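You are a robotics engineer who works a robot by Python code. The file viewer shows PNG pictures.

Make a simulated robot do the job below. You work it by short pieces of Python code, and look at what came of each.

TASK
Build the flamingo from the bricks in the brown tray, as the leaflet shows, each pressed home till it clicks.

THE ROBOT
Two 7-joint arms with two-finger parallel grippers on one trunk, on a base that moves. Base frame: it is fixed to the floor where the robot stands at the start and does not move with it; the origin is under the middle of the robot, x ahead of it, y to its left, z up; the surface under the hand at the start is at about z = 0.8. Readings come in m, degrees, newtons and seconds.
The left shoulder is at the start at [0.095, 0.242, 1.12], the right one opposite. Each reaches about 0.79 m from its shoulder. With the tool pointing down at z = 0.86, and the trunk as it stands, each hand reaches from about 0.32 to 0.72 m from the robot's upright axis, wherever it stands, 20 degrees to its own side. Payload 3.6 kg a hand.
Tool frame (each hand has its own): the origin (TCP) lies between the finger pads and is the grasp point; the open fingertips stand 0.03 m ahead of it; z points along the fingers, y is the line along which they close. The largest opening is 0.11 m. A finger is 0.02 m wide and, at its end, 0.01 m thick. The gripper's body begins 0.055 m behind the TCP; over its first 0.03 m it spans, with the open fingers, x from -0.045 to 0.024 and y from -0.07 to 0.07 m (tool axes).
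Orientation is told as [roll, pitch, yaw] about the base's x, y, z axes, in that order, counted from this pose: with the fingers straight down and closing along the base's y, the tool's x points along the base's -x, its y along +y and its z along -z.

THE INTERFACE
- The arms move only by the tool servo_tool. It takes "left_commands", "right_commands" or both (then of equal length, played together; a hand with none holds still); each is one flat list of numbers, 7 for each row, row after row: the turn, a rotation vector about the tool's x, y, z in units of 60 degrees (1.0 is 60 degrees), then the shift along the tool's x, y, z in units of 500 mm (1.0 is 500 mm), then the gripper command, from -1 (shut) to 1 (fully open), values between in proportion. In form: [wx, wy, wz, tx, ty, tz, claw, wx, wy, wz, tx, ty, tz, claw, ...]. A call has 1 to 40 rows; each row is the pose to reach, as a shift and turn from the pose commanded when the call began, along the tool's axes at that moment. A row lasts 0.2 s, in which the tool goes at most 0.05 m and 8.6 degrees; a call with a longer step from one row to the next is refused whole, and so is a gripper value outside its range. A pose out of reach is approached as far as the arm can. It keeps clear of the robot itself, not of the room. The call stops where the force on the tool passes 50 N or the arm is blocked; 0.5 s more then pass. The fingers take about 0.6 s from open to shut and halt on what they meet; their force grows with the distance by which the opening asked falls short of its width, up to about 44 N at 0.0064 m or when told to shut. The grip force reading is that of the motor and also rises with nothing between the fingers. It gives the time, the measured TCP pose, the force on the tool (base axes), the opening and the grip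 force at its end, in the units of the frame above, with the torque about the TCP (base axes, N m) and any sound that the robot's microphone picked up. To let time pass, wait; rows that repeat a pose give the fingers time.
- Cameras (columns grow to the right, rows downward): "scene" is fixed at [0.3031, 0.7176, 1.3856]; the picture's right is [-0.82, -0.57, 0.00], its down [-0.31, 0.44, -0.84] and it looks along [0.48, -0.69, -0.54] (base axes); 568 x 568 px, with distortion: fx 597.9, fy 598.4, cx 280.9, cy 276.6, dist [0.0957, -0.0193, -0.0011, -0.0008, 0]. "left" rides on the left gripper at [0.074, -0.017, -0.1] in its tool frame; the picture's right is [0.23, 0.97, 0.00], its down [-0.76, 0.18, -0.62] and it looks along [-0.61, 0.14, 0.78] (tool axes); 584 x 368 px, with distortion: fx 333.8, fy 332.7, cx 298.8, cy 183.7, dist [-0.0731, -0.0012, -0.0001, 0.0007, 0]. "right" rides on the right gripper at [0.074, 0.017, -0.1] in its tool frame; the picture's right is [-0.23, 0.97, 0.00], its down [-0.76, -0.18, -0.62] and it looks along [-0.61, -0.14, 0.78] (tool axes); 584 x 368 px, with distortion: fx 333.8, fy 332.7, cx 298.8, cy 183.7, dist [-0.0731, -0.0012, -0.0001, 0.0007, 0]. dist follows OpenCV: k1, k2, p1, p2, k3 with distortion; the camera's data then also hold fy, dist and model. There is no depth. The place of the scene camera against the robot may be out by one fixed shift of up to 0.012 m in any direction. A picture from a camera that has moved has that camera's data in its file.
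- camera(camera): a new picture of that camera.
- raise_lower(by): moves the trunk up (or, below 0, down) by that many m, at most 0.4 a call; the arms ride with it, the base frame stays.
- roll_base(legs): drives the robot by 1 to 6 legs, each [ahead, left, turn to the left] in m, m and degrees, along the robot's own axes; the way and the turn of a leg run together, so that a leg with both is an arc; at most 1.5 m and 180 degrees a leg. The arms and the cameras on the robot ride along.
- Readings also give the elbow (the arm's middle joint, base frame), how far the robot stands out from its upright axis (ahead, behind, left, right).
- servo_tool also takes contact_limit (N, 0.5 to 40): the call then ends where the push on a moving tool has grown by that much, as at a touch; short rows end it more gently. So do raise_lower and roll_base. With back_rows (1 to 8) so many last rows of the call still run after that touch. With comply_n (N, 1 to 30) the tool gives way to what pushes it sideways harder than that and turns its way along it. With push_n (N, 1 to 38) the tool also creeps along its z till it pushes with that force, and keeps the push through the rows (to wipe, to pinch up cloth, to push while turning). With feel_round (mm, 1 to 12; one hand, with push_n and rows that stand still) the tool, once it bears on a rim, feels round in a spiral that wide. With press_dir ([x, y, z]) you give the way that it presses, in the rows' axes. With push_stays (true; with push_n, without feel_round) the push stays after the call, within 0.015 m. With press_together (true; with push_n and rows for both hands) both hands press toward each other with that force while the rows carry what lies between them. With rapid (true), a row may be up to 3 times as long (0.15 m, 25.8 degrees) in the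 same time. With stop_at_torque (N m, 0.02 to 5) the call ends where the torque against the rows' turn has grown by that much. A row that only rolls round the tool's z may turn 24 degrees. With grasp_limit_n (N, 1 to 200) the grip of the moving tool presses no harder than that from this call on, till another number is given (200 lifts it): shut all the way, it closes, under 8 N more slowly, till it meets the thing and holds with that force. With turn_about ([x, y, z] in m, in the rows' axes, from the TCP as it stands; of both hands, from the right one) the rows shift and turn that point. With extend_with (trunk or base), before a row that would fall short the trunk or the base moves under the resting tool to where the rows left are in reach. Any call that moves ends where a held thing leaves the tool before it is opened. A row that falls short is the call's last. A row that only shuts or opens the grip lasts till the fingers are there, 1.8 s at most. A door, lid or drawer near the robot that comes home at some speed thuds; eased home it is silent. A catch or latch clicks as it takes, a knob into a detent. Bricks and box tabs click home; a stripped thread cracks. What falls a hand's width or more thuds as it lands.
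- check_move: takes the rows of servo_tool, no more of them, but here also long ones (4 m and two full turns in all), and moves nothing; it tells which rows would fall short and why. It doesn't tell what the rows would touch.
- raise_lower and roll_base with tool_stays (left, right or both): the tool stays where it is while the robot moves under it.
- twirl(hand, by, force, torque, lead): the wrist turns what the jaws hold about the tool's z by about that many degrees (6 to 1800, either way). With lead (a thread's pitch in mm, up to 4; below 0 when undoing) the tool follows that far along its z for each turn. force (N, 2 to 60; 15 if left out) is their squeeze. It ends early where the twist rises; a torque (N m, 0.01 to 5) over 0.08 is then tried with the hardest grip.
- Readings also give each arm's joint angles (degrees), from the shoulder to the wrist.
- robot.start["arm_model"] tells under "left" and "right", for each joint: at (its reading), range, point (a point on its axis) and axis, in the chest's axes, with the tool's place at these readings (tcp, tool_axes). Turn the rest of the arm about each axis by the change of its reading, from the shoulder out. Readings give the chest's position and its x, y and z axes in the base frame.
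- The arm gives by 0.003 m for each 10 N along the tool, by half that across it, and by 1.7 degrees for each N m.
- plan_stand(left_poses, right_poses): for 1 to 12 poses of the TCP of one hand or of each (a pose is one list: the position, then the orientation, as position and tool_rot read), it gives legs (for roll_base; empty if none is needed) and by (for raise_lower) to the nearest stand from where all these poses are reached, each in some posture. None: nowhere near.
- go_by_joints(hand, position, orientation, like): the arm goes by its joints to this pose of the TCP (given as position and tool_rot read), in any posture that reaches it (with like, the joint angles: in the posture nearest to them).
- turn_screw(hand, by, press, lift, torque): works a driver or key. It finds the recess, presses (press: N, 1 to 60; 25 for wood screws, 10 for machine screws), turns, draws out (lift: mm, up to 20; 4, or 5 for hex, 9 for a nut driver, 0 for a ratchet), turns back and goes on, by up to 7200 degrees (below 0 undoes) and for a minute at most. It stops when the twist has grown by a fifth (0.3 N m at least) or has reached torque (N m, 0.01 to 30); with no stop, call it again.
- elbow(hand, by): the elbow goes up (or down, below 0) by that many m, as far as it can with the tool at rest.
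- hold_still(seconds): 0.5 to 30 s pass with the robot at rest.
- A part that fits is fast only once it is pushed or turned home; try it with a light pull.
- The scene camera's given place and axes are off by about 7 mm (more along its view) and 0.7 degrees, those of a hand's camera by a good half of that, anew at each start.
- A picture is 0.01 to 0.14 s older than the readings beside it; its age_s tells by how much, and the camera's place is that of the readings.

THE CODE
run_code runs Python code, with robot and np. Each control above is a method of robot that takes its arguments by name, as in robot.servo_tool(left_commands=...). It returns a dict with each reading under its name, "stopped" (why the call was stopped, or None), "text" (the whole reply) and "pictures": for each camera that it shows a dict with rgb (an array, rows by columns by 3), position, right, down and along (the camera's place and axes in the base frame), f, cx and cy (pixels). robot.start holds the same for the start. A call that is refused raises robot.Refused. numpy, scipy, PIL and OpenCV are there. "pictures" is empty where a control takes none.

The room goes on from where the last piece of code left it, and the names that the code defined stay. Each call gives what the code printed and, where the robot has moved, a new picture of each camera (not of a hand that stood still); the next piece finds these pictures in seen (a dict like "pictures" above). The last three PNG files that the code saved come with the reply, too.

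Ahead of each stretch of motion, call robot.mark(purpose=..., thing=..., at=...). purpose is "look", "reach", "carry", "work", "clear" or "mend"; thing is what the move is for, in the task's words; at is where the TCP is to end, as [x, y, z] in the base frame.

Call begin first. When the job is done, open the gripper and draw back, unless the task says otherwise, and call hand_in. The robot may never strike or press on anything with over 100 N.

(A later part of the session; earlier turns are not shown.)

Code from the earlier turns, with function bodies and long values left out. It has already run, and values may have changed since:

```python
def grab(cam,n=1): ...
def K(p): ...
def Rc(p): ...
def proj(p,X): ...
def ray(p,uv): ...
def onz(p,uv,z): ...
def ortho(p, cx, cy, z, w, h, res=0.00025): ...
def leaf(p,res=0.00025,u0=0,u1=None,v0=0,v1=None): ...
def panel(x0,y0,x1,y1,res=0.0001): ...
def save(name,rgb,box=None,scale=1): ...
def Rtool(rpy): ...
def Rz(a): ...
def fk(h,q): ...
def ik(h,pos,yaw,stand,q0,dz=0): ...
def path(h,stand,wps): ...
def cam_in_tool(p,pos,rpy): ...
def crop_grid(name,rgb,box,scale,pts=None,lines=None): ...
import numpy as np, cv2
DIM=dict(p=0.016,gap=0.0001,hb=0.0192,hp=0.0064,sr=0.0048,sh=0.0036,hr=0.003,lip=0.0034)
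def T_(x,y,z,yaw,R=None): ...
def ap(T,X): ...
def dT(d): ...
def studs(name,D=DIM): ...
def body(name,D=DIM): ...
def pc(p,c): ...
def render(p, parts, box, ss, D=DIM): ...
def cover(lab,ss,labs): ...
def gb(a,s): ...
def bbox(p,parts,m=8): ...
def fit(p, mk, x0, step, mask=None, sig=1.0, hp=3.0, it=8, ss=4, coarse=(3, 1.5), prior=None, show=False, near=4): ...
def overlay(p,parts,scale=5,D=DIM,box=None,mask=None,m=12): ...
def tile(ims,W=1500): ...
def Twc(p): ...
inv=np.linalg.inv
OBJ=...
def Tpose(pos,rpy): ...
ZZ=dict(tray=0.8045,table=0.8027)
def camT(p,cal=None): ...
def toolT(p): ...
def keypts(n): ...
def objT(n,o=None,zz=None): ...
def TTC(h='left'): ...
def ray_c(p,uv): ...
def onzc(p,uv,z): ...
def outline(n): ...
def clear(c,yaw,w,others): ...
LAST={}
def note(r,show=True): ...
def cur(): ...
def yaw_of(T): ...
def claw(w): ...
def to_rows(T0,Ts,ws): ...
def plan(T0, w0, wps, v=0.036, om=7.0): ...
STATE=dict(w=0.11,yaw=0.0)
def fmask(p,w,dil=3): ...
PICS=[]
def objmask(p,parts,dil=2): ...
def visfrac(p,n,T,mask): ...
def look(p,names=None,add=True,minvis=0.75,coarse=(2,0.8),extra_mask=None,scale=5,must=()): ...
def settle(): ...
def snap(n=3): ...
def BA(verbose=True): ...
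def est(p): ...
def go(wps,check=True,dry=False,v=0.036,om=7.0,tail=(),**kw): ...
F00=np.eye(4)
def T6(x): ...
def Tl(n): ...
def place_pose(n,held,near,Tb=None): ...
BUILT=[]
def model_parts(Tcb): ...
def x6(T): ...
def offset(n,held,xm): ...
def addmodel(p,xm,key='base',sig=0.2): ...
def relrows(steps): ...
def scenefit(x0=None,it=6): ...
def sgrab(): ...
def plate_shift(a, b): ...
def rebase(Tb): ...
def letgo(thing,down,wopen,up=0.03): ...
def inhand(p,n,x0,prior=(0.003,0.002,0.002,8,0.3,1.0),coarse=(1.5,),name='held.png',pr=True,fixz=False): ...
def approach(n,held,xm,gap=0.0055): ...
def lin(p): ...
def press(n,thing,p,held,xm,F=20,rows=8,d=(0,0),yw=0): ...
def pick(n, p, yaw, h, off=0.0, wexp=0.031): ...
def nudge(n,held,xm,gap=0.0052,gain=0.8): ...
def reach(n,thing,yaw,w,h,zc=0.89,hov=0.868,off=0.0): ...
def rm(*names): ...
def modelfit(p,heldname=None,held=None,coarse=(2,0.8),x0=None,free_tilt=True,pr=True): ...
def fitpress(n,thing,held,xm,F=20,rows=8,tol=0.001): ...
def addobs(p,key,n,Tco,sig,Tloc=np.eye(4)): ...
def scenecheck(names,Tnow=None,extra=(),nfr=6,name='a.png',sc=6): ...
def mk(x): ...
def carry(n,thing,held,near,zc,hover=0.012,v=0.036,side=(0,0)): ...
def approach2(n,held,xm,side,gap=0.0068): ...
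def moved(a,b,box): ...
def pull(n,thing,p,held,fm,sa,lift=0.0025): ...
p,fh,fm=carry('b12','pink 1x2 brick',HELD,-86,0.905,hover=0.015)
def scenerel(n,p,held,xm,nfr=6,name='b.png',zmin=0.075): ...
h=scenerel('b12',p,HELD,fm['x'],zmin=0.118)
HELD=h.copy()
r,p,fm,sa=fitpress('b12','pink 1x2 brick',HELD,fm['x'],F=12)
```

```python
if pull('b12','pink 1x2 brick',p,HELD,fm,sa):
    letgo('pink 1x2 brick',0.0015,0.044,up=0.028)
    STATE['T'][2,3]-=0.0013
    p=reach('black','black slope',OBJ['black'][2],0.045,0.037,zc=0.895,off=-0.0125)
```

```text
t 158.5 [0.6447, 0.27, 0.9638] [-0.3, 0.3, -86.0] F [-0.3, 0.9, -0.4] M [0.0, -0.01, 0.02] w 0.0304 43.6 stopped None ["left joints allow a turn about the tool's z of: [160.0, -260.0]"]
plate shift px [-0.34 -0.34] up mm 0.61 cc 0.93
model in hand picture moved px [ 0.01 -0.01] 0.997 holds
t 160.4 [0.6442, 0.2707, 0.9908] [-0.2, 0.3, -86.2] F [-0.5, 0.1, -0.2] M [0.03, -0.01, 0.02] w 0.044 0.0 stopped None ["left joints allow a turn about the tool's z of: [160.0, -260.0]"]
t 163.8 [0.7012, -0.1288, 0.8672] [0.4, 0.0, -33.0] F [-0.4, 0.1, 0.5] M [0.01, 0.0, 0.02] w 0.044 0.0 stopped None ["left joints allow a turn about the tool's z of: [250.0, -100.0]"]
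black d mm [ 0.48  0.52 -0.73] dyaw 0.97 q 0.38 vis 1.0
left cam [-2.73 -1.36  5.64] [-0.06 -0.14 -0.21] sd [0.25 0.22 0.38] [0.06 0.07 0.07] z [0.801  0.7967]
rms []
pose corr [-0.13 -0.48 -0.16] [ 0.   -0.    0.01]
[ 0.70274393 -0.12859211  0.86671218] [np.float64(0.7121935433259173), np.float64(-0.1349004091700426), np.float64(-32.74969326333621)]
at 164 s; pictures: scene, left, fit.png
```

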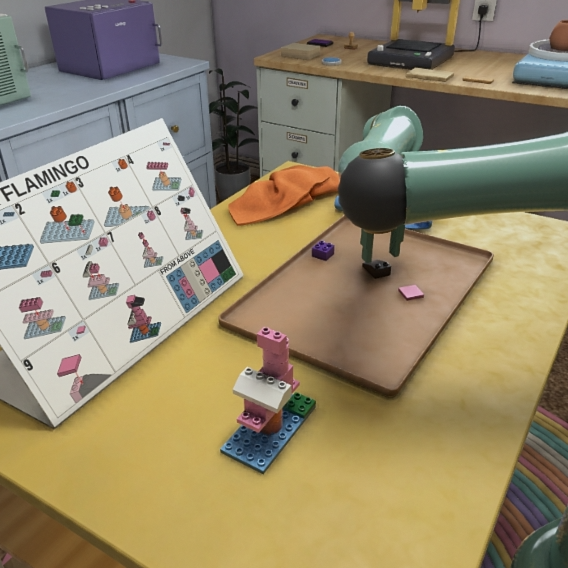

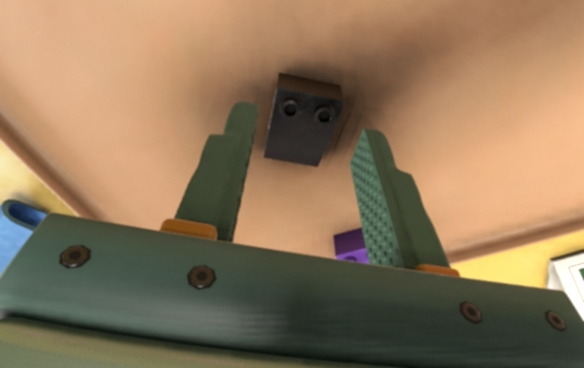

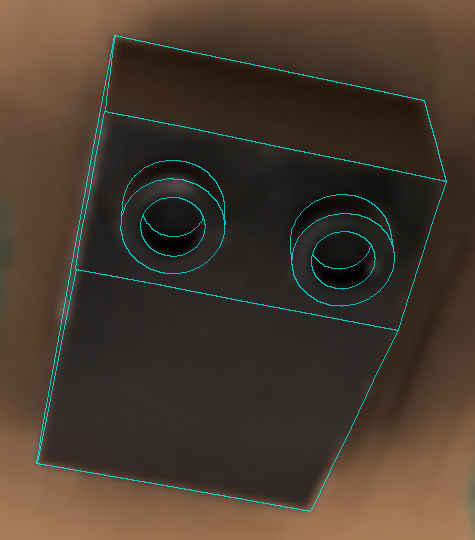

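```python
OBJ['black'][2]=-32.2
HELD=pick('black',p,-32.2,0.037,off=-0.0125); HELD[2]+=0.0005
p,fh,fm=carry('black','black slope',HELD,-86,0.905,hover=0.031,side=(0.002,0)); inhand(p,'black',HELD,name=None); rm('fit.png')
```

```text
t 165.7 [0.6993, -0.1276, 0.8409] [-0.3, -0.1, -31.9] F [-0.8, -0.6, 0.1] M [0.0, 0.0, -0.01] w 0.0302 43.9 stopped None ["left joints allow a turn about the tool's z of: [240.0, -100.0]"]
height from picture -38.83 from command -37.0
held black  [ 11.92  -0.09 -37.44] [-0.34 -0.43  0.6 ] q 0.21
held black (z fixed) [ 11.79  -0.1  -37.  ] [-0.56  0.    0.  ] q 0.28
place at [  0.64836953   0.24953622   0.96124377 -85.93370296]
t 169.4 [0.6454, 0.2499, 0.9933] [-0.2, -0.3, -85.9] F [0.6, 0.5, -0.8] M [-0.01, 0.02, 0.02] w 0.0302 43.9 stopped None ["left joints allow a turn about the tool's z of: [160.0, -260.0]"]
held black (z fixed) [ 11.84  -0.09 -36.5 ] [0.06 0.   0.  ] q 0.69
model d [-0.85 -1.83 -1.2 ] [-0.31 -0.01  0.3 ] q 0.24 0.2
target minus held (hand frame) mm [  0.3    1.08 -32.55] yaw -0.86 tilt held [0. 0.] tilt model [0.16 0.74]
held black  [ 12.75  -0.1  -38.37] [-0.08 -0.61  0.3 ] q 0.67
at 169 s; pictures: scene, left, held.png, a.png
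```

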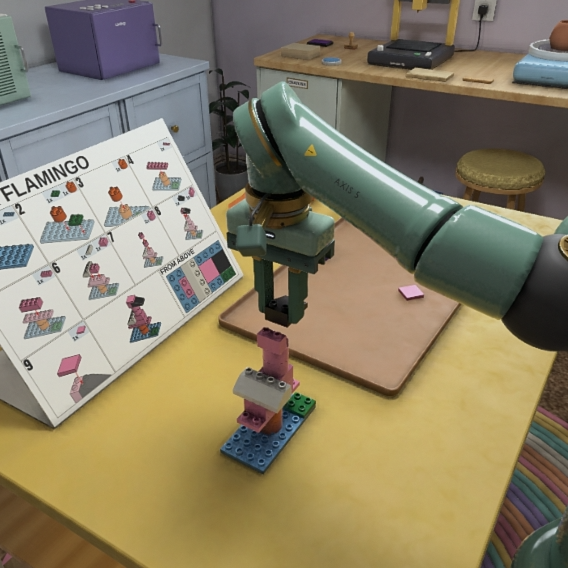

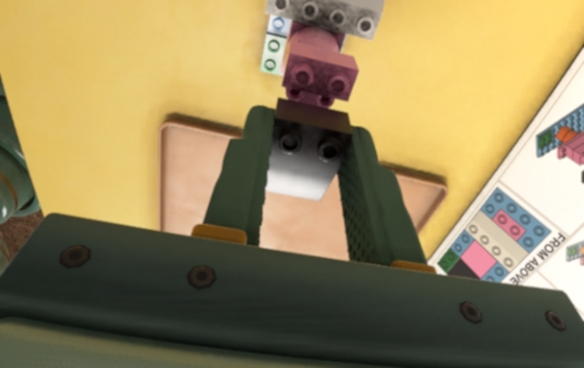

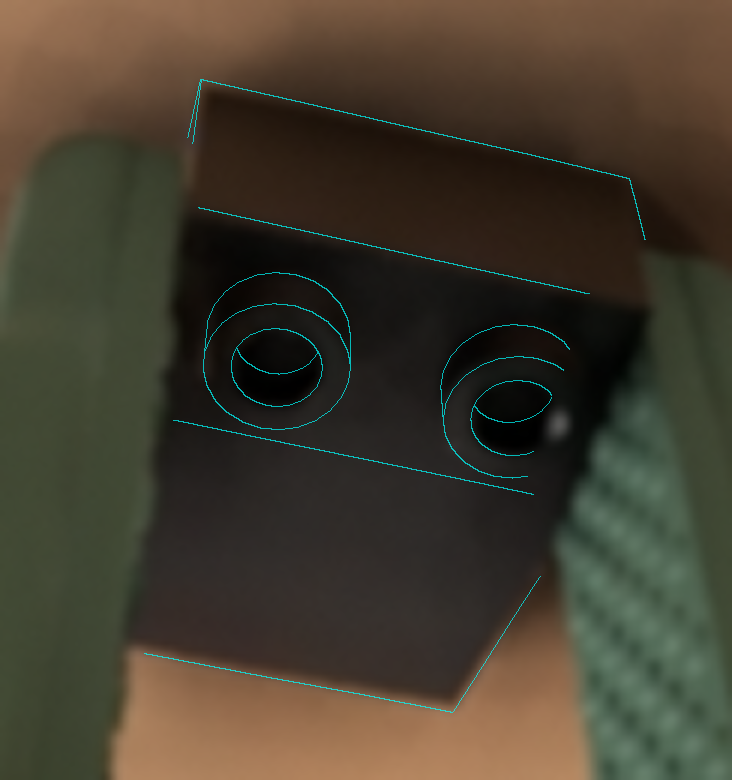

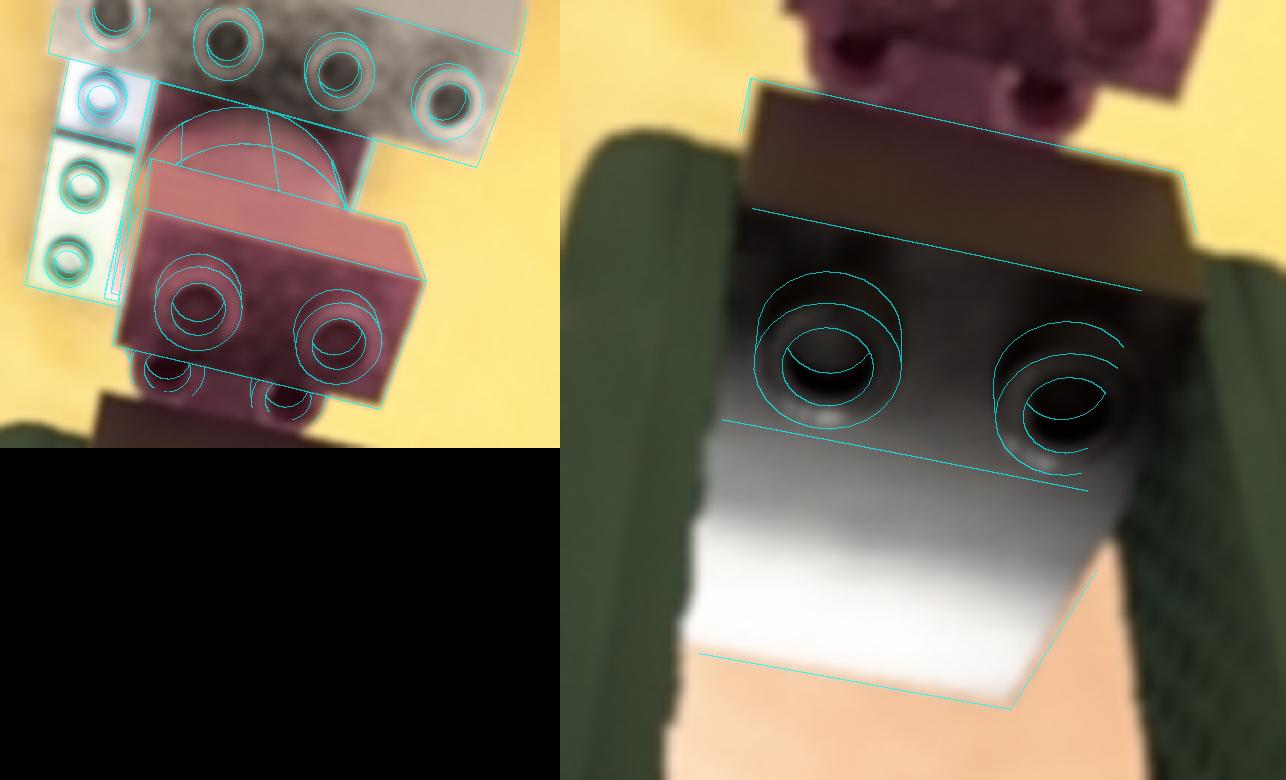

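```python
HELD=inhand(p,'black',[0.0124,0.0002,-0.0378,0,0,0],name=None,fixz=True)['x']; HELD[1]=0.0002; HELD[3]=-0.1
h=scenerel('black',p,HELD,fm['x'],zmin=0.118)
```

```text
held black (z fixed) [ 12.55  -0.03 -37.8 ] [-0.17  0.    0.  ] q 0.67
scene: deeper by mm 0.54 +- 0.18 q 0.34 base [  0.6462   0.2784 -86.7381]
target minus held (hand frame) mm [ -0.78   0.7  -30.7 ] yaw -0.7 tilt held [0. 0.] tilt model [0.16 0.74]
at 169 s; pictures: b.png
```

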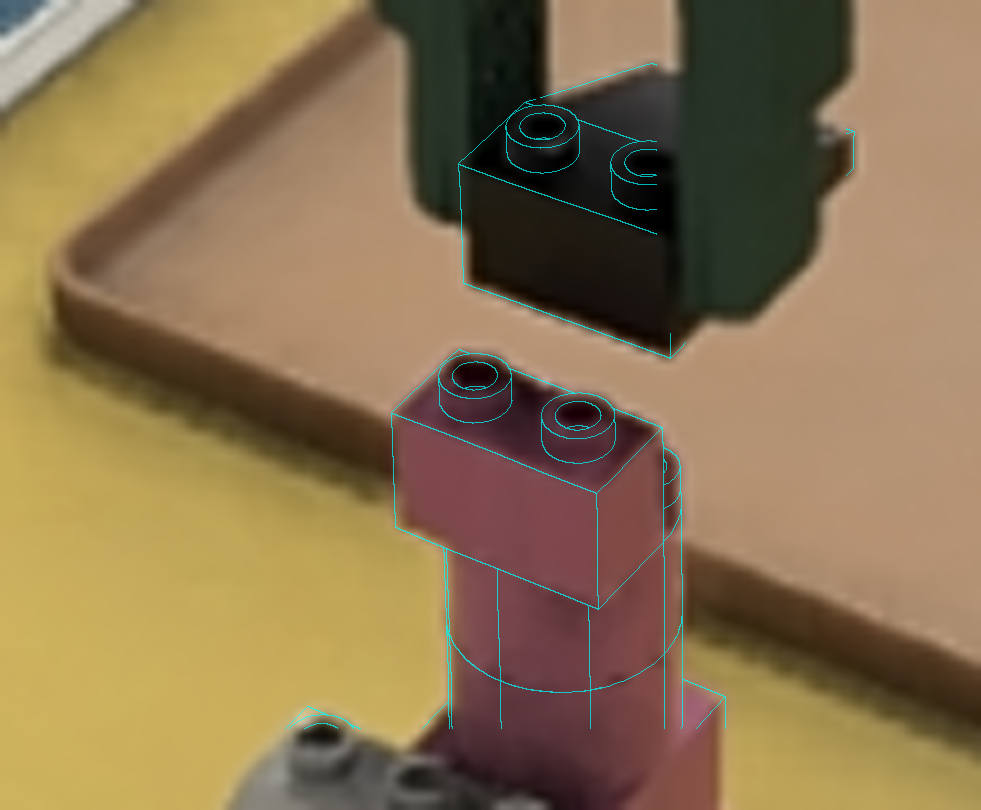

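```python
HELD=np.array([0.0127,0.0002,-0.0380,-0.1,0,0])
p,fm=approach2('black',HELD,fm['x'],np.array([0.002,0]),gap=0.008)
h=scenerel('black',p,HELD,fm['x'],zmin=0.118)
Cj=inv(TTC())@F00
save('a.png',overlay(p,[(n,T) for n,T in model_parts(Cj@T6(fm['x'])) if n in('prB','b12')][:1]+[('black',Cj@T6(HELD)),('b12',Cj@T6(fm['x'])@Tl('b12'))],7,mask=p['mask'],box=(255,40,375,205)))
```

```text
target minus held (hand frame) mm [ -0.56   0.79 -31.05] yaw -0.7 tilt held [0. 0.] tilt model [0.16 0.74]
t 170.7 [0.6457, 0.2477, 0.9727] [-0.2, -0.3, -86.4] F [0.2, -0.5, -0.4] M [-0.02, -0.01, 0.02] w 0.0302 44.4 stopped None ["left joints allow a turn about the tool's z of: [160.0, -260.0]"]
model d [-0.91  0.57 -1.03] [-0.26 -0.01  0.38] q 0.26 0.19
target minus held (hand frame) mm [-2.78  0.42 -9.08] yaw -0.26 tilt held [0. 0.] tilt model [0.13 0.8 ]
scene: deeper by mm 1.84 +- 0.3 q 0.52 base [  0.6462   0.2784 -86.1005]
target minus held (hand frame) mm [-4.04  0.12 -7.24] yaw -0.26 tilt held [0. 0.] tilt model [0.13 0.8 ]
at 171 s; pictures: scene, left, b.png, a.png
```

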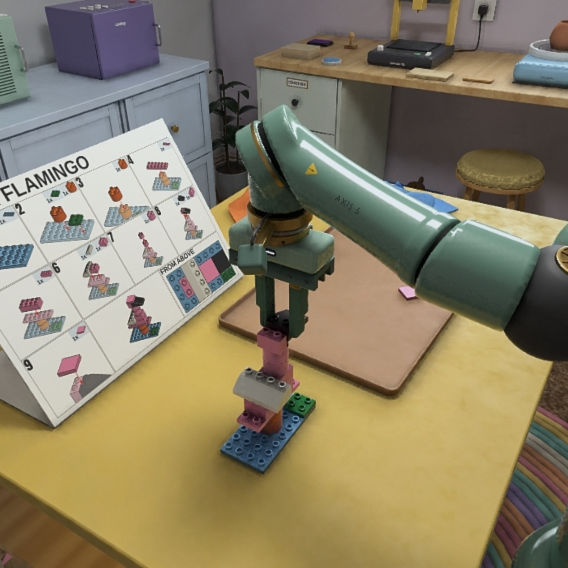

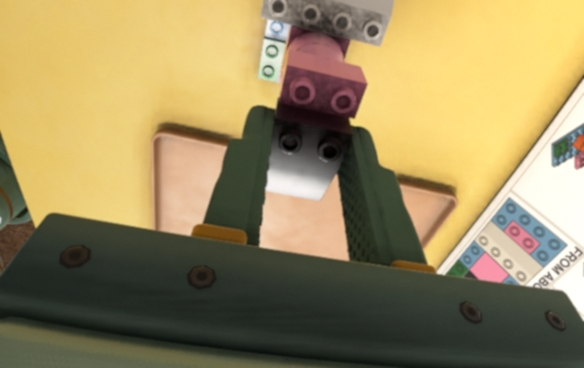

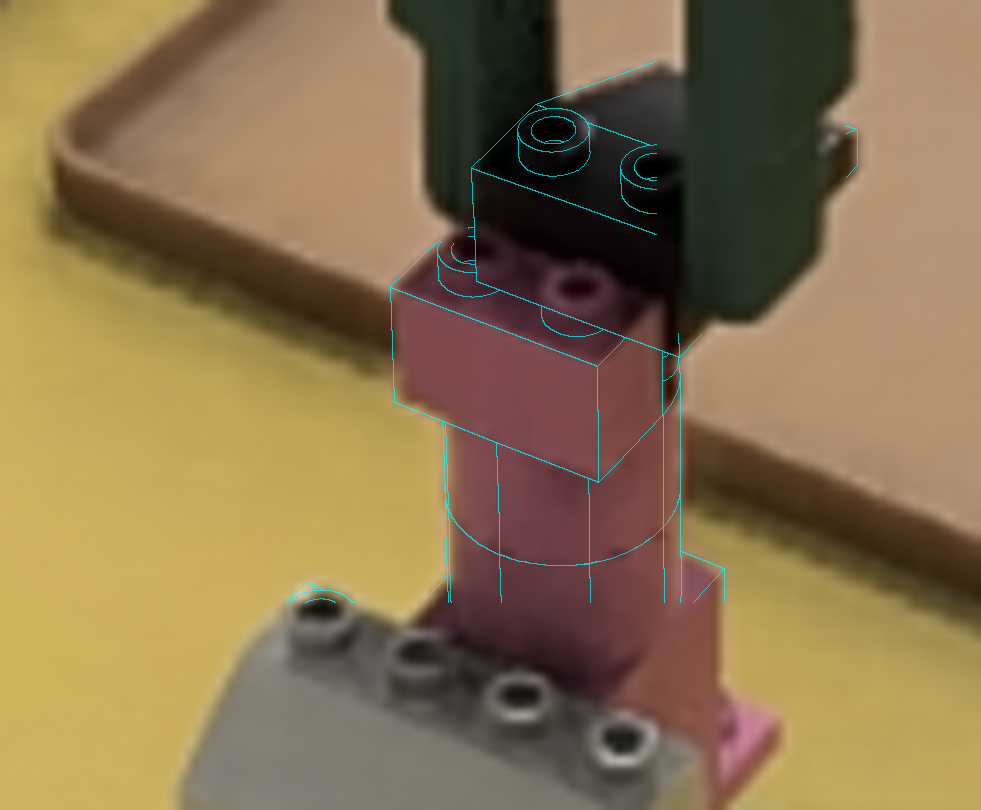

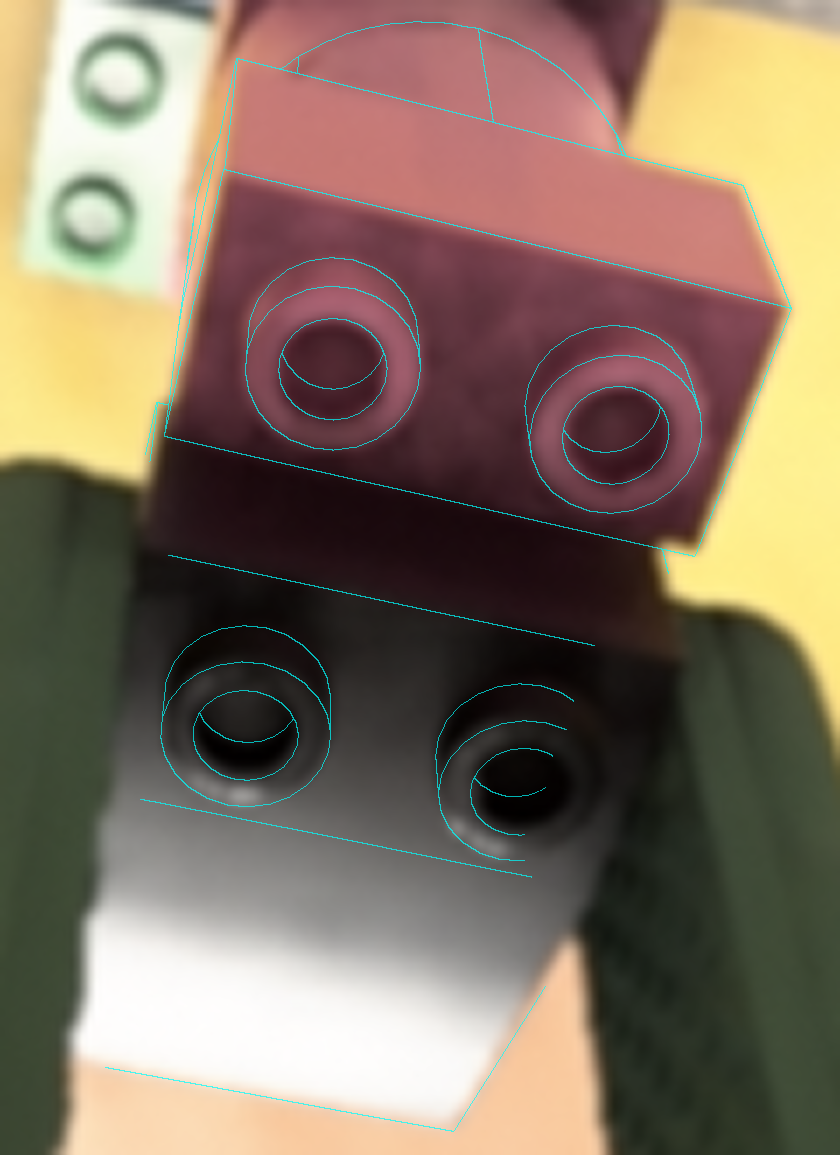

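```python
HELD=np.array([0.0129,0.0002,-0.0383,-0.1,0,0])
p,fm=nudge('black',HELD,fm['x'],gap=0.0065,gain=0.95)
d,yw=offset('black',HELD,fm['x'])
Cj=inv(TTC())@F00
save('c.png',overlay(p,[('black',Cj@T6(HELD)),('b12',Cj@T6(fm['x'])@Tl('b12'))],5,mask=p['mask'],box=(255,40,375,205)))
if np.abs(d[:2]).max()<0.0011: r,p,fm,sa=press('black','black slope',p,HELD,fm['x'],12,8,d=d[:2]*0.7,yw=yw*0.5)
```

```text
target minus held (hand frame) mm [-2.98  0.42 -8.78] yaw -0.26 tilt held [0. 0.] tilt model [0.13 0.8 ]
t 171.3 [0.6456, 0.2513, 0.968] [-0.2, -0.4, -86.3] F [0.2, -0.3, 0.4] M [0.01, -0.05, -0.02] w 0.0302 44.0 stopped None ["left joints allow a turn about the tool's z of: [160.0, -260.0]"]
model d [0.18 0.03 0.57] [-0.23 -0.06  0.42] q 0.28 0.22
target minus held (hand frame) mm [ 0.15 -0.08 -5.97] yaw -0.24 tilt held [0. 0.] tilt model [0.14 0.85]
target minus held (hand frame) mm [ 0.15 -0.08 -5.97] yaw -0.24 tilt held [0. 0.] tilt model [0.14 0.85]
t 173.3 [0.6451, 0.25, 0.9643] [0.0, -0.1, -86.9] F [0.7, -0.6, 10.8] M [0.1, -0.01, 0.05] w 0.0302 44.2 stopped None ['left_mean force: [0.27, -0.28, 9.48]', "left joints allow a turn about the tool's z of: [160.0, -260.0]", 'heard: click']
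held black (z fixed) [ 12.61   0.21 -38.3 ] [0.28 0.   0.  ] q 0.85
model d [ 0.41  0.02 -1.86] [0.45 0.13 0.34] q 0.26 0.21
target minus held (hand frame) mm [ 0.06  0.09 -1.6 ] yaw -0.17 tilt held [0. 0.] tilt model [0.21 0.5 ]
at 173 s; pictures: scene, left, c.png, a.png
```

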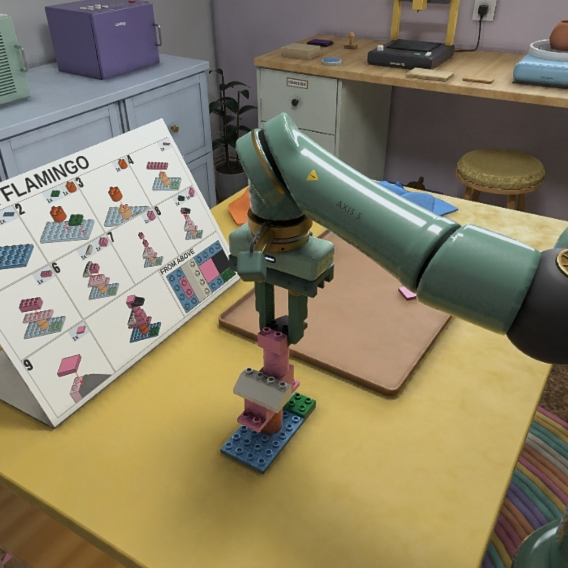

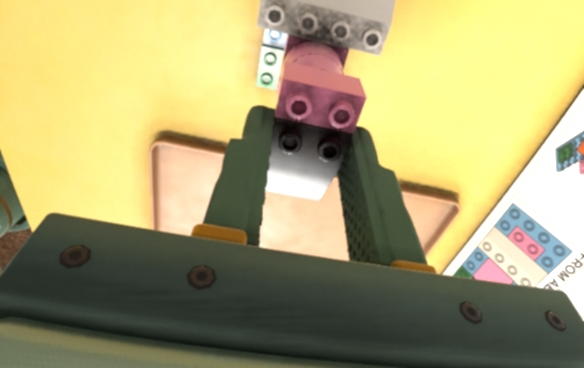

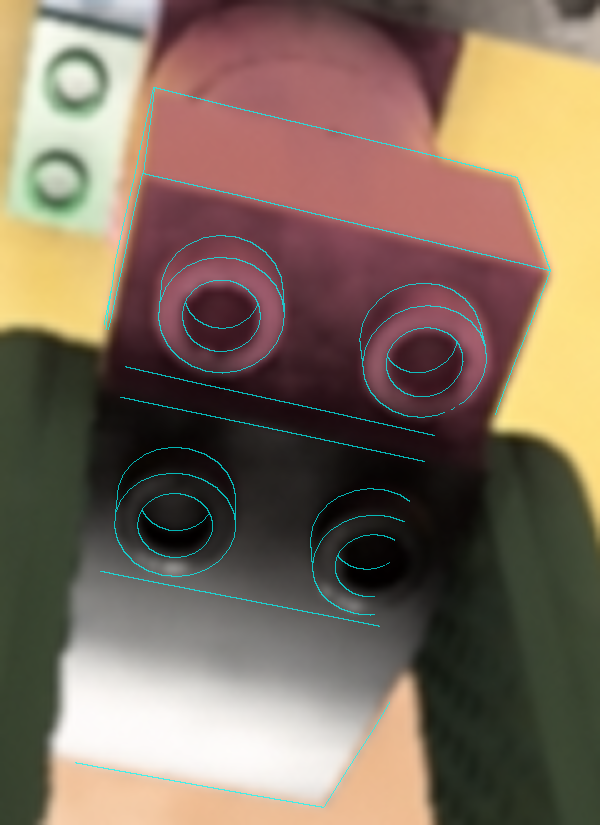

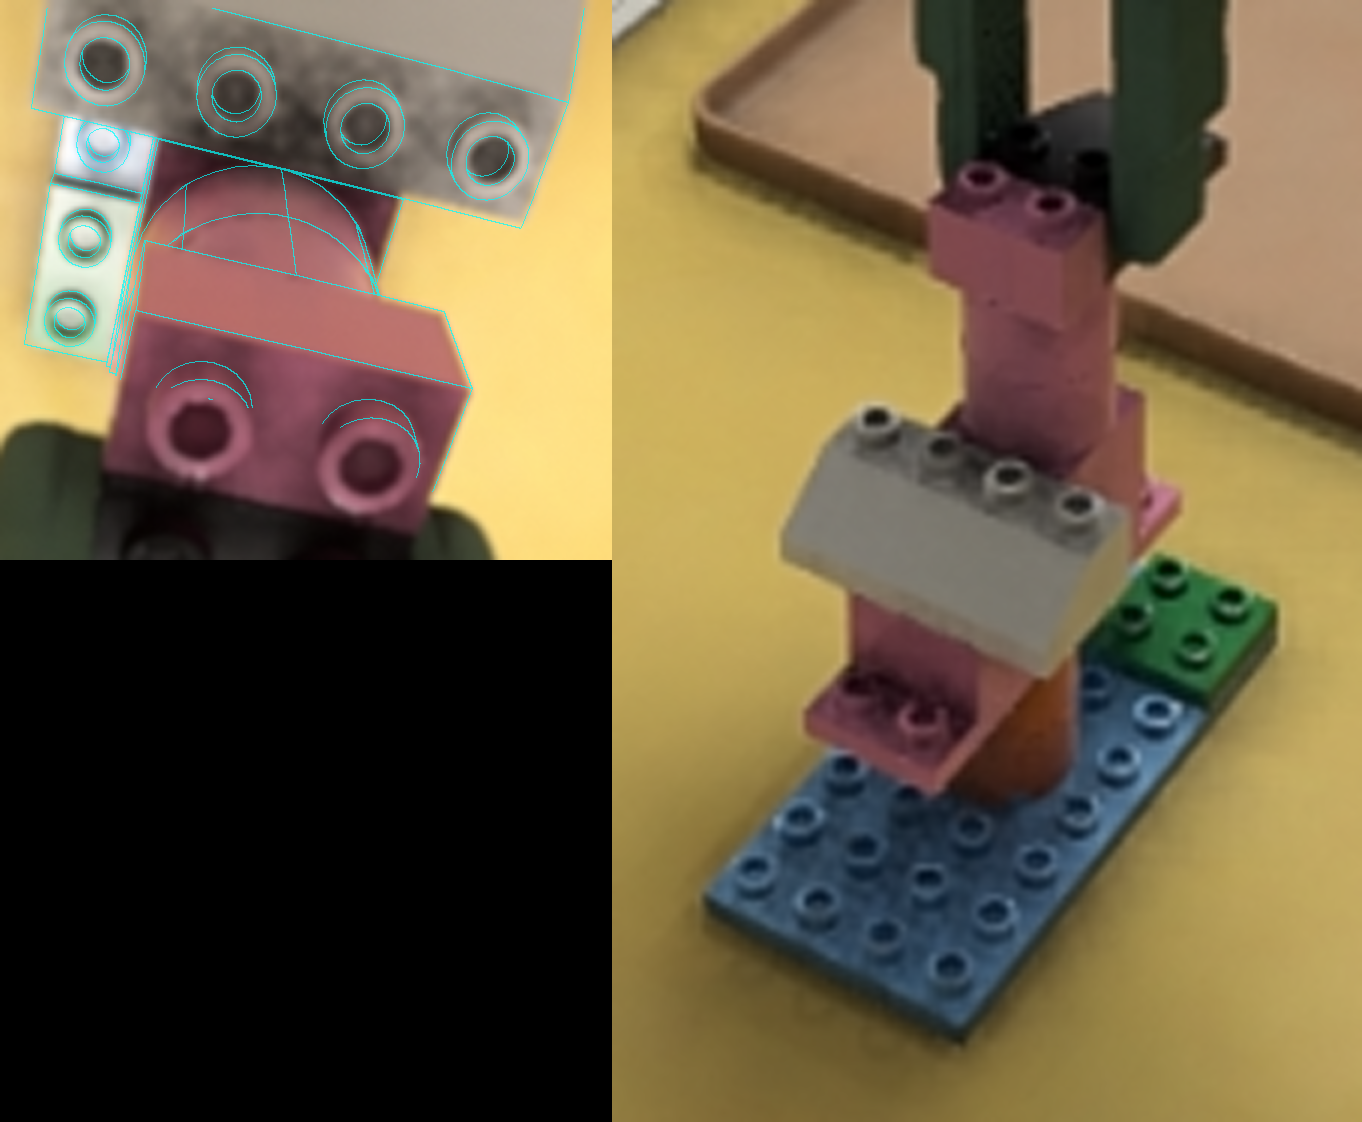

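```python
if pull('black','black slope',p,HELD,fm,sa,lift=0.0022):
    letgo('black slope',0.0012,0.044,up=0.03)
    STATE['T'][2,3]-=0.0013
    p=reach('tile','pink tile',OBJ['tile'][2]-90,0.045,0.0338,zc=0.895,hov=0.856)
```

```text
t 174.1 [0.6457, 0.2502, 0.965] [-0.2, -0.4, -86.8] F [-0.5, 0.1, -0.7] M [-0.03, 0.03, -0.01] w 0.0302 43.6 stopped None ["left joints allow a turn about the tool's z of: [160.0, -260.0]"]
plate shift px [ 0.41 -0.88] up mm 1.58 cc 0.93
model in hand picture moved px [-0.11  1.13] 0.94 CHECK
at 174 s; pictures: scene
```

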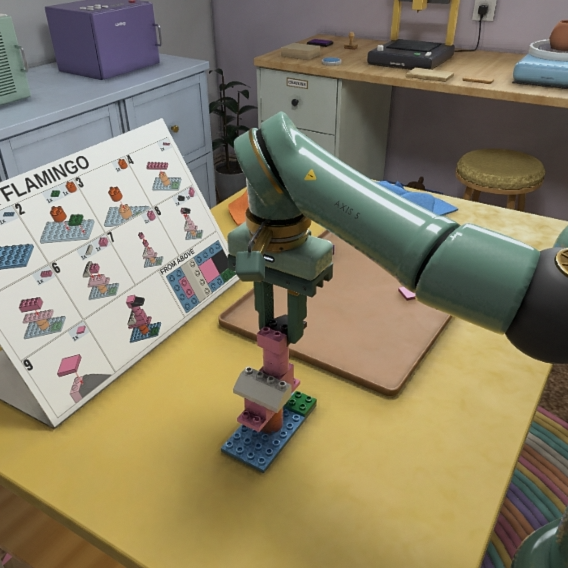

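```python
a,b=PICS[-2],PICS[-1]
print('b12 top',moved(a,b,(283,92,358,122)),'black studs',moved(a,b,(277,128,342,162)),'black tip',moved(a,b,(272,180,325,202)),'white',moved(a,b,(262,4,390,50)),'green',moved(a,b,(256,48,280,90)))
save('a.png',np.hstack([crop_grid(None,q['rgb'],(245,0,400,210),6) for q in (a,b)]))
```

```text
b12 top (array([ 0.24, -0.95], dtype=float32), 0.974) black studs (array([-0.01,  0.03], dtype=float32), 0.971) black tip (array([-0.08,  0.63], dtype=float32), 0.93) white (array([-0.04,  0.96], dtype=float32), 0.95) green (array([-0.29,  1.63], dtype=float32), 0.988)
at 174 s; pictures: a.png
```

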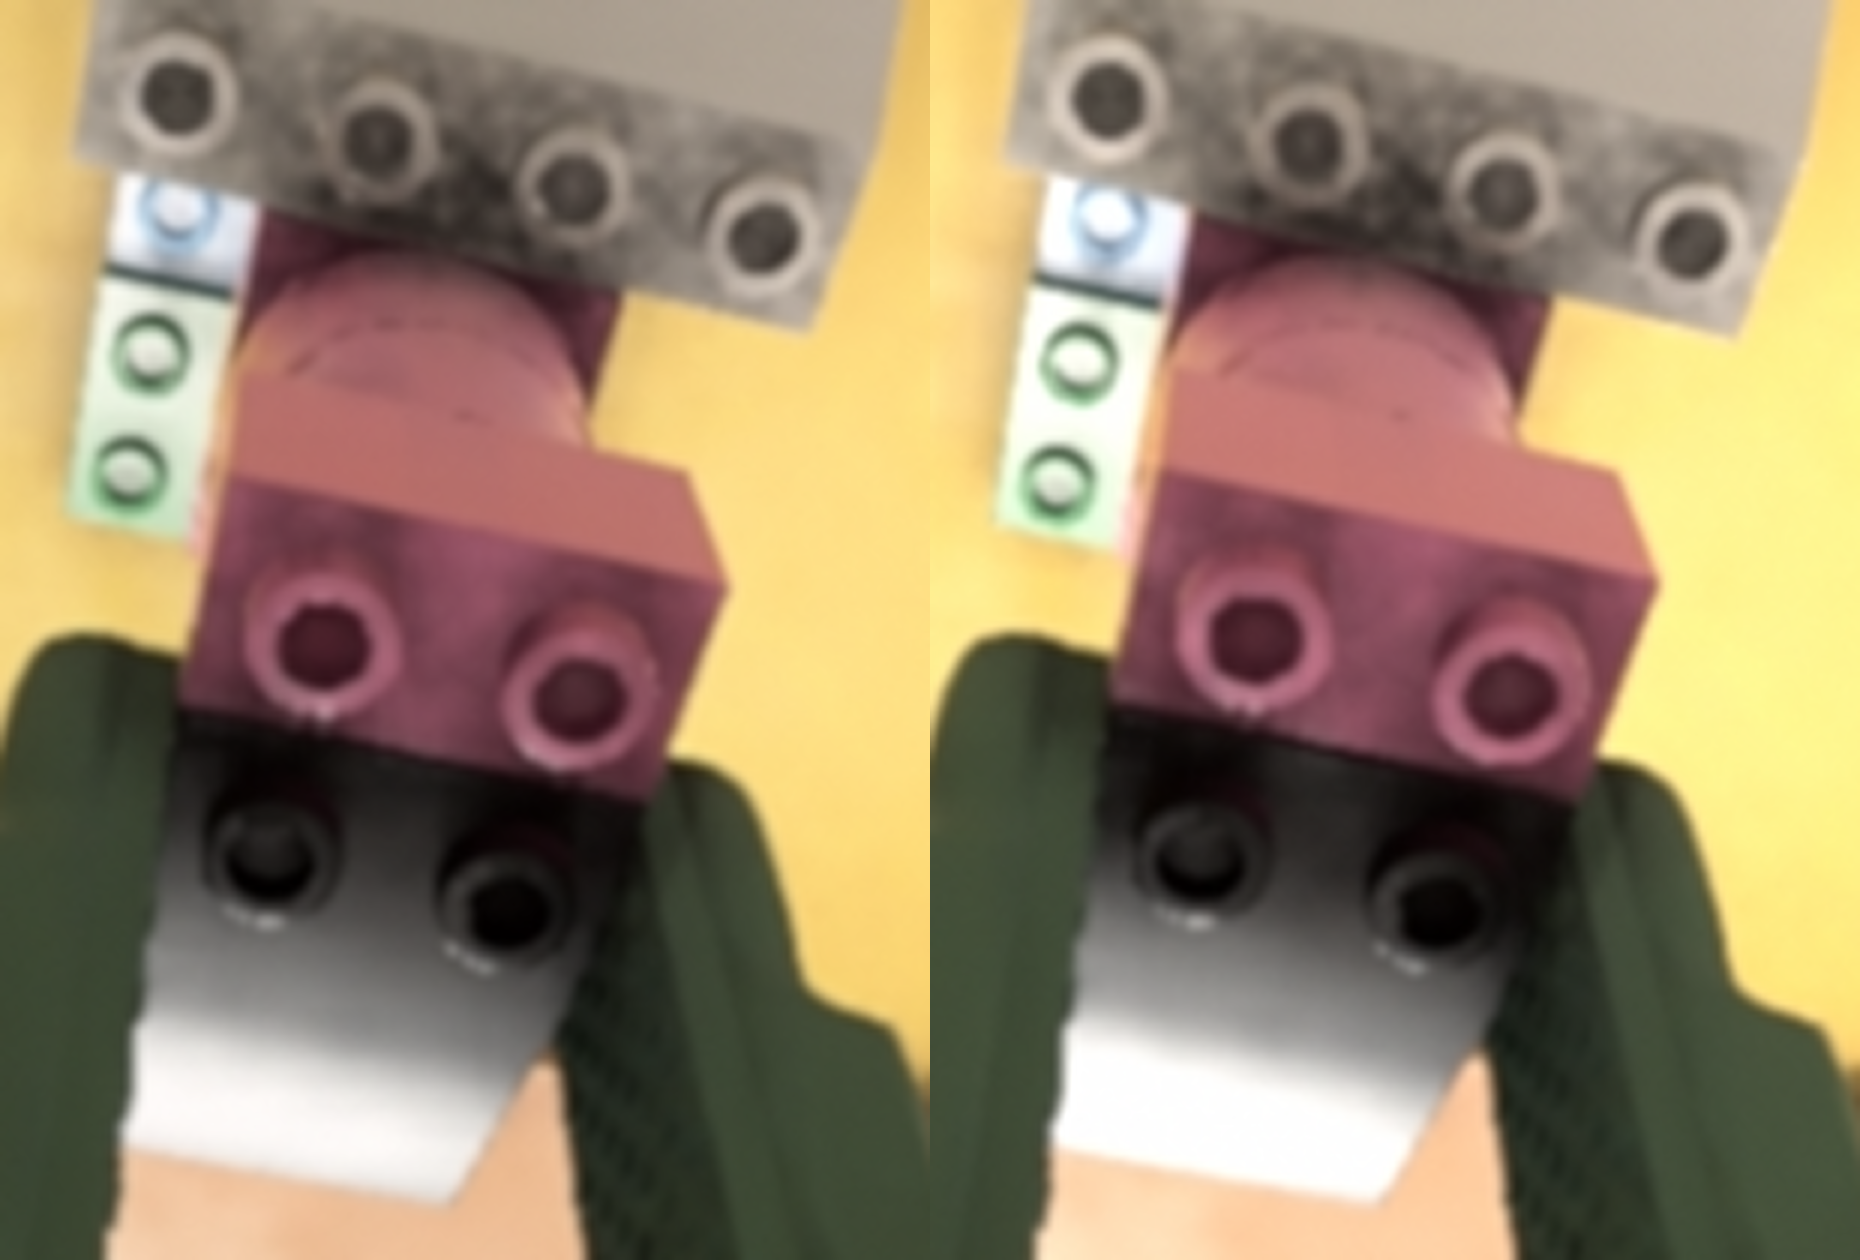

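```python
c=toolT(PICS[-1])[:3,3]
robot.mark(purpose='work',thing='black slope',at=[float(c[0]),float(c[1]),float(c[2]-0.0015)])
r=note(robot.servo_tool(left_commands=relrows([(0,0,0,0,0)]*7),push_n=12))
p3=snap(); b=p3
print('b12 top',moved(a,b,(283,92,358,122)),'black studs',moved(a,b,(277,128,342,162)),'white',moved(a,b,(262,4,390,50)),'green',moved(a,b,(256,48,280,90)))
save('a.png',np.hstack([crop_grid(None,q['rgb'],(245,0,400,210),5) for q in (a,b)]))
```

```text
t 175.7 [0.6448, 0.249, 0.9634] [0.0, 0.0, -86.9] F [1.0, 0.7, 12.4] M [0.22, -0.05, -0.03] w 0.0302 44.3 stopped None ['left_mean force: [0.0, 0.32, 9.81]', "left joints allow a turn about the tool's z of: [160.0, -260.0]"]
b12 top (array([0.21, 0.2 ], dtype=float32), 0.986) black studs (array([-0.02,  0.04], dtype=float32), 0.98) white (array([ 0.31, -0.34], dtype=float32), 0.969) green (array([-0.11, -0.72], dtype=float32), 0.991)
at 176 s; pictures: scene, a.png
```

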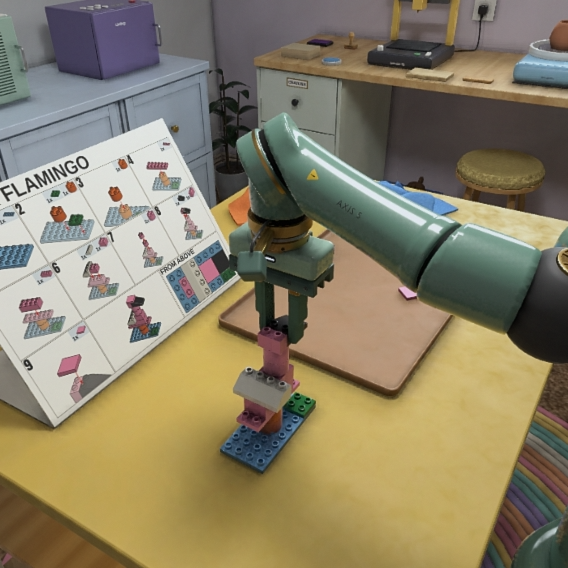

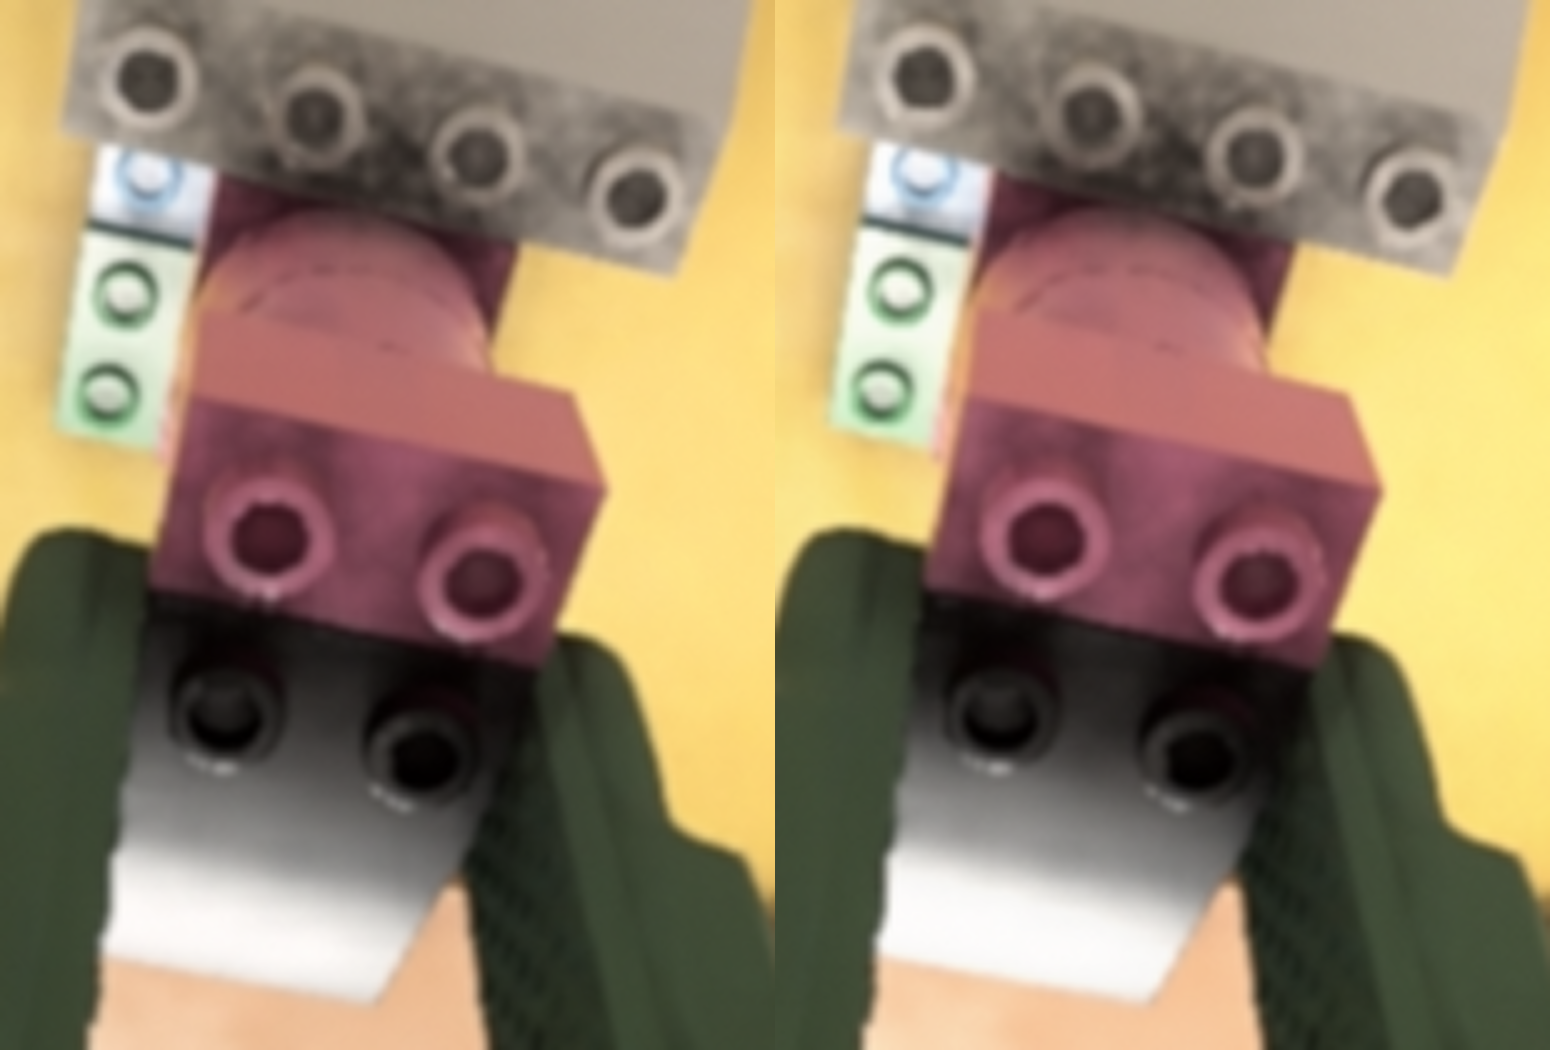

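```python
BUILT.append('black')
T=toolT(p3); f3=modelfit(p3,'black',HELD,x0=fm['x'],coarse=(0.8,)); Tb=T@F00@T6(f3['x']); rebase(Tb); print(OBJ['base'])
c=T[:3,3]; u=0.0043
robot.mark(purpose='clear',thing='black slope',at=[float(c[0]),float(c[1]),float(c[2]+0.03)])
r=note(robot.servo_tool(left_commands=relrows([(0,0,u*0.6,0,0),(0,0,u,0,0),(0,0,u,0,0.044),(0,0,u+0.006,0,0.044),(0,0,u+0.018,0,0.044),(0,0,u+0.03,0,0.044)])))
STATE.update(T=settle(),w=0.044)
p=reach('tile','pink tile',OBJ['tile'][2]-90,0.045,0.0338,zc=0.895,hov=0.858)
```

```text
model d [-0.28  0.03 -0.2 ] [-0.31  0.2   0.53] q 0.36 0.23
[np.float64(0.6454403530843917), np.float64(0.2759137600107184), np.float64(-87.15443824372001)]
t 177.5 [0.6466, 0.2493, 0.994] [-0.1, 0.0, -86.8] F [-1.1, -0.3, 0.5] M [0.05, 0.01, 0.0] w 0.0442 0.0 stopped None ["left joints allow a turn about the tool's z of: [160.0, -260.0]"]
t 180.6 [0.6262, -0.0988, 0.8593] [0.1, 0.0, -37.3] F [0.0, 0.5, -0.6] M [-0.01, -0.01, 0.0] w 0.0442 0.2 stopped None ["left joints allow a turn about the tool's z of: [240.0, -100.0]"]
tile d mm [ 0.09 -0.67  0.3 ] dyaw -0.19 q 0.14 vis 1.0
left cam [-2.73 -1.36  5.63] [-0.06 -0.13 -0.21] sd [0.25 0.22 0.38] [0.06 0.07 0.07] z [0.8011 0.7968]
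rms []
pose corr [0.46 0.42 0.21] [-0.    0.   -0.01]
[ 0.62683011 -0.09819025  0.85921187] [np.float64(0.6273870027561144), np.float64(-0.10031772686673796), np.float64(52.456401705125906)]
at 181 s; pictures: scene, left, fit.png
```

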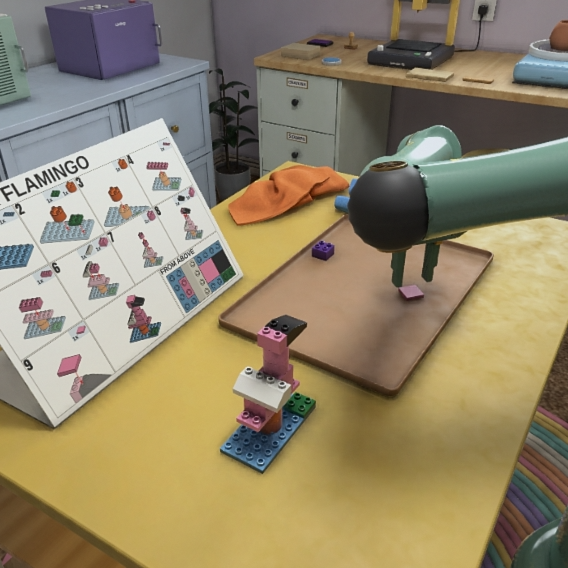

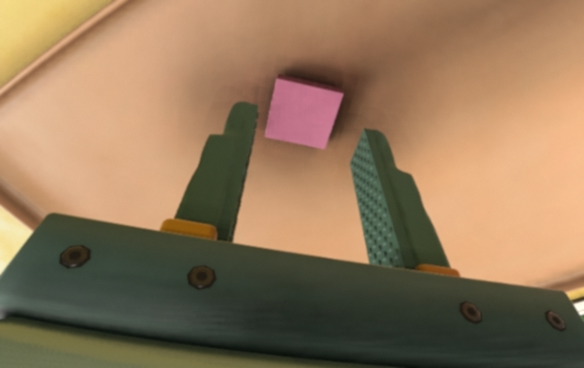

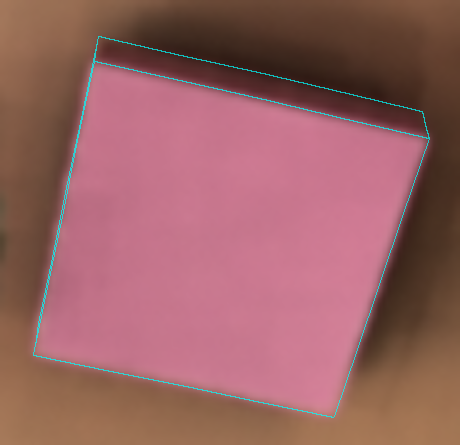

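```python
HELD=pick('tile',p,OBJ['tile'][2]-90,0.0339)
p,fh,fm=carry('tile','pink tile',HELD,-86,0.905,hover=0.016); inhand(p,'tile',HELD,name=None); rm('fit.png','held.png')
HELD=fh['x'].copy(); h=scenerel('tile',p,HELD,fm['x'],zmin=0.125)
```

```text
t 182.9 [0.6283, -0.1004, 0.8346] [0.0, 0.2, -37.3] F [-1.7, -0.3, 1.4] M [0.03, 0.03, 0.03] w 0.0306 43.7 stopped None ["left joints allow a turn about the tool's z of: [240.0, -100.0]"]
height from picture -31.08 from command -33.9
held tile  [  0.02   0.34 -32.46] [89.56 -0.2   0.04] q 0.28
held tile (z fixed) [  0.76   0.93 -33.9 ] [90.21  0.    0.  ] q 0.31
place at [  0.64527495   0.26065142   0.9778611  -87.36242803]
t 186.8 [0.6437, 0.2608, 0.9907] [0.1, 0.0, -87.4] F [0.5, -0.6, -0.4] M [0.03, 0.01, 0.0] w 0.0306 44.0 stopped None ["left joints allow a turn about the tool's z of: [160.0, -260.0]"]
held tile (z fixed) [  0.6    1.44 -33.9 ] [90.75  0.    0.  ] q 0.66
model d [-1.73  0.09  0.03] [0.32 0.16 0.69] q 0.47 0.27
target minus held (hand frame) mm [ -0.25  -0.43 -12.05] yaw -0.12 tilt held [0. 0.] tilt model [0.15 0.81]
held tile  [  1.6    1.46 -35.4 ] [90.6  -1.24 -0.65] q 0.65
scene: deeper by mm -3.05 +- 0.3 q 0.38 base [  0.6465   0.2769 -86.265 ]
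target minus held (hand frame) mm [  1.61   0.11 -15.1 ] yaw -0.12 tilt held [0. 0.] tilt model [0.15 0.81]
at 187 s; pictures: scene, left, a.png, b.png
```

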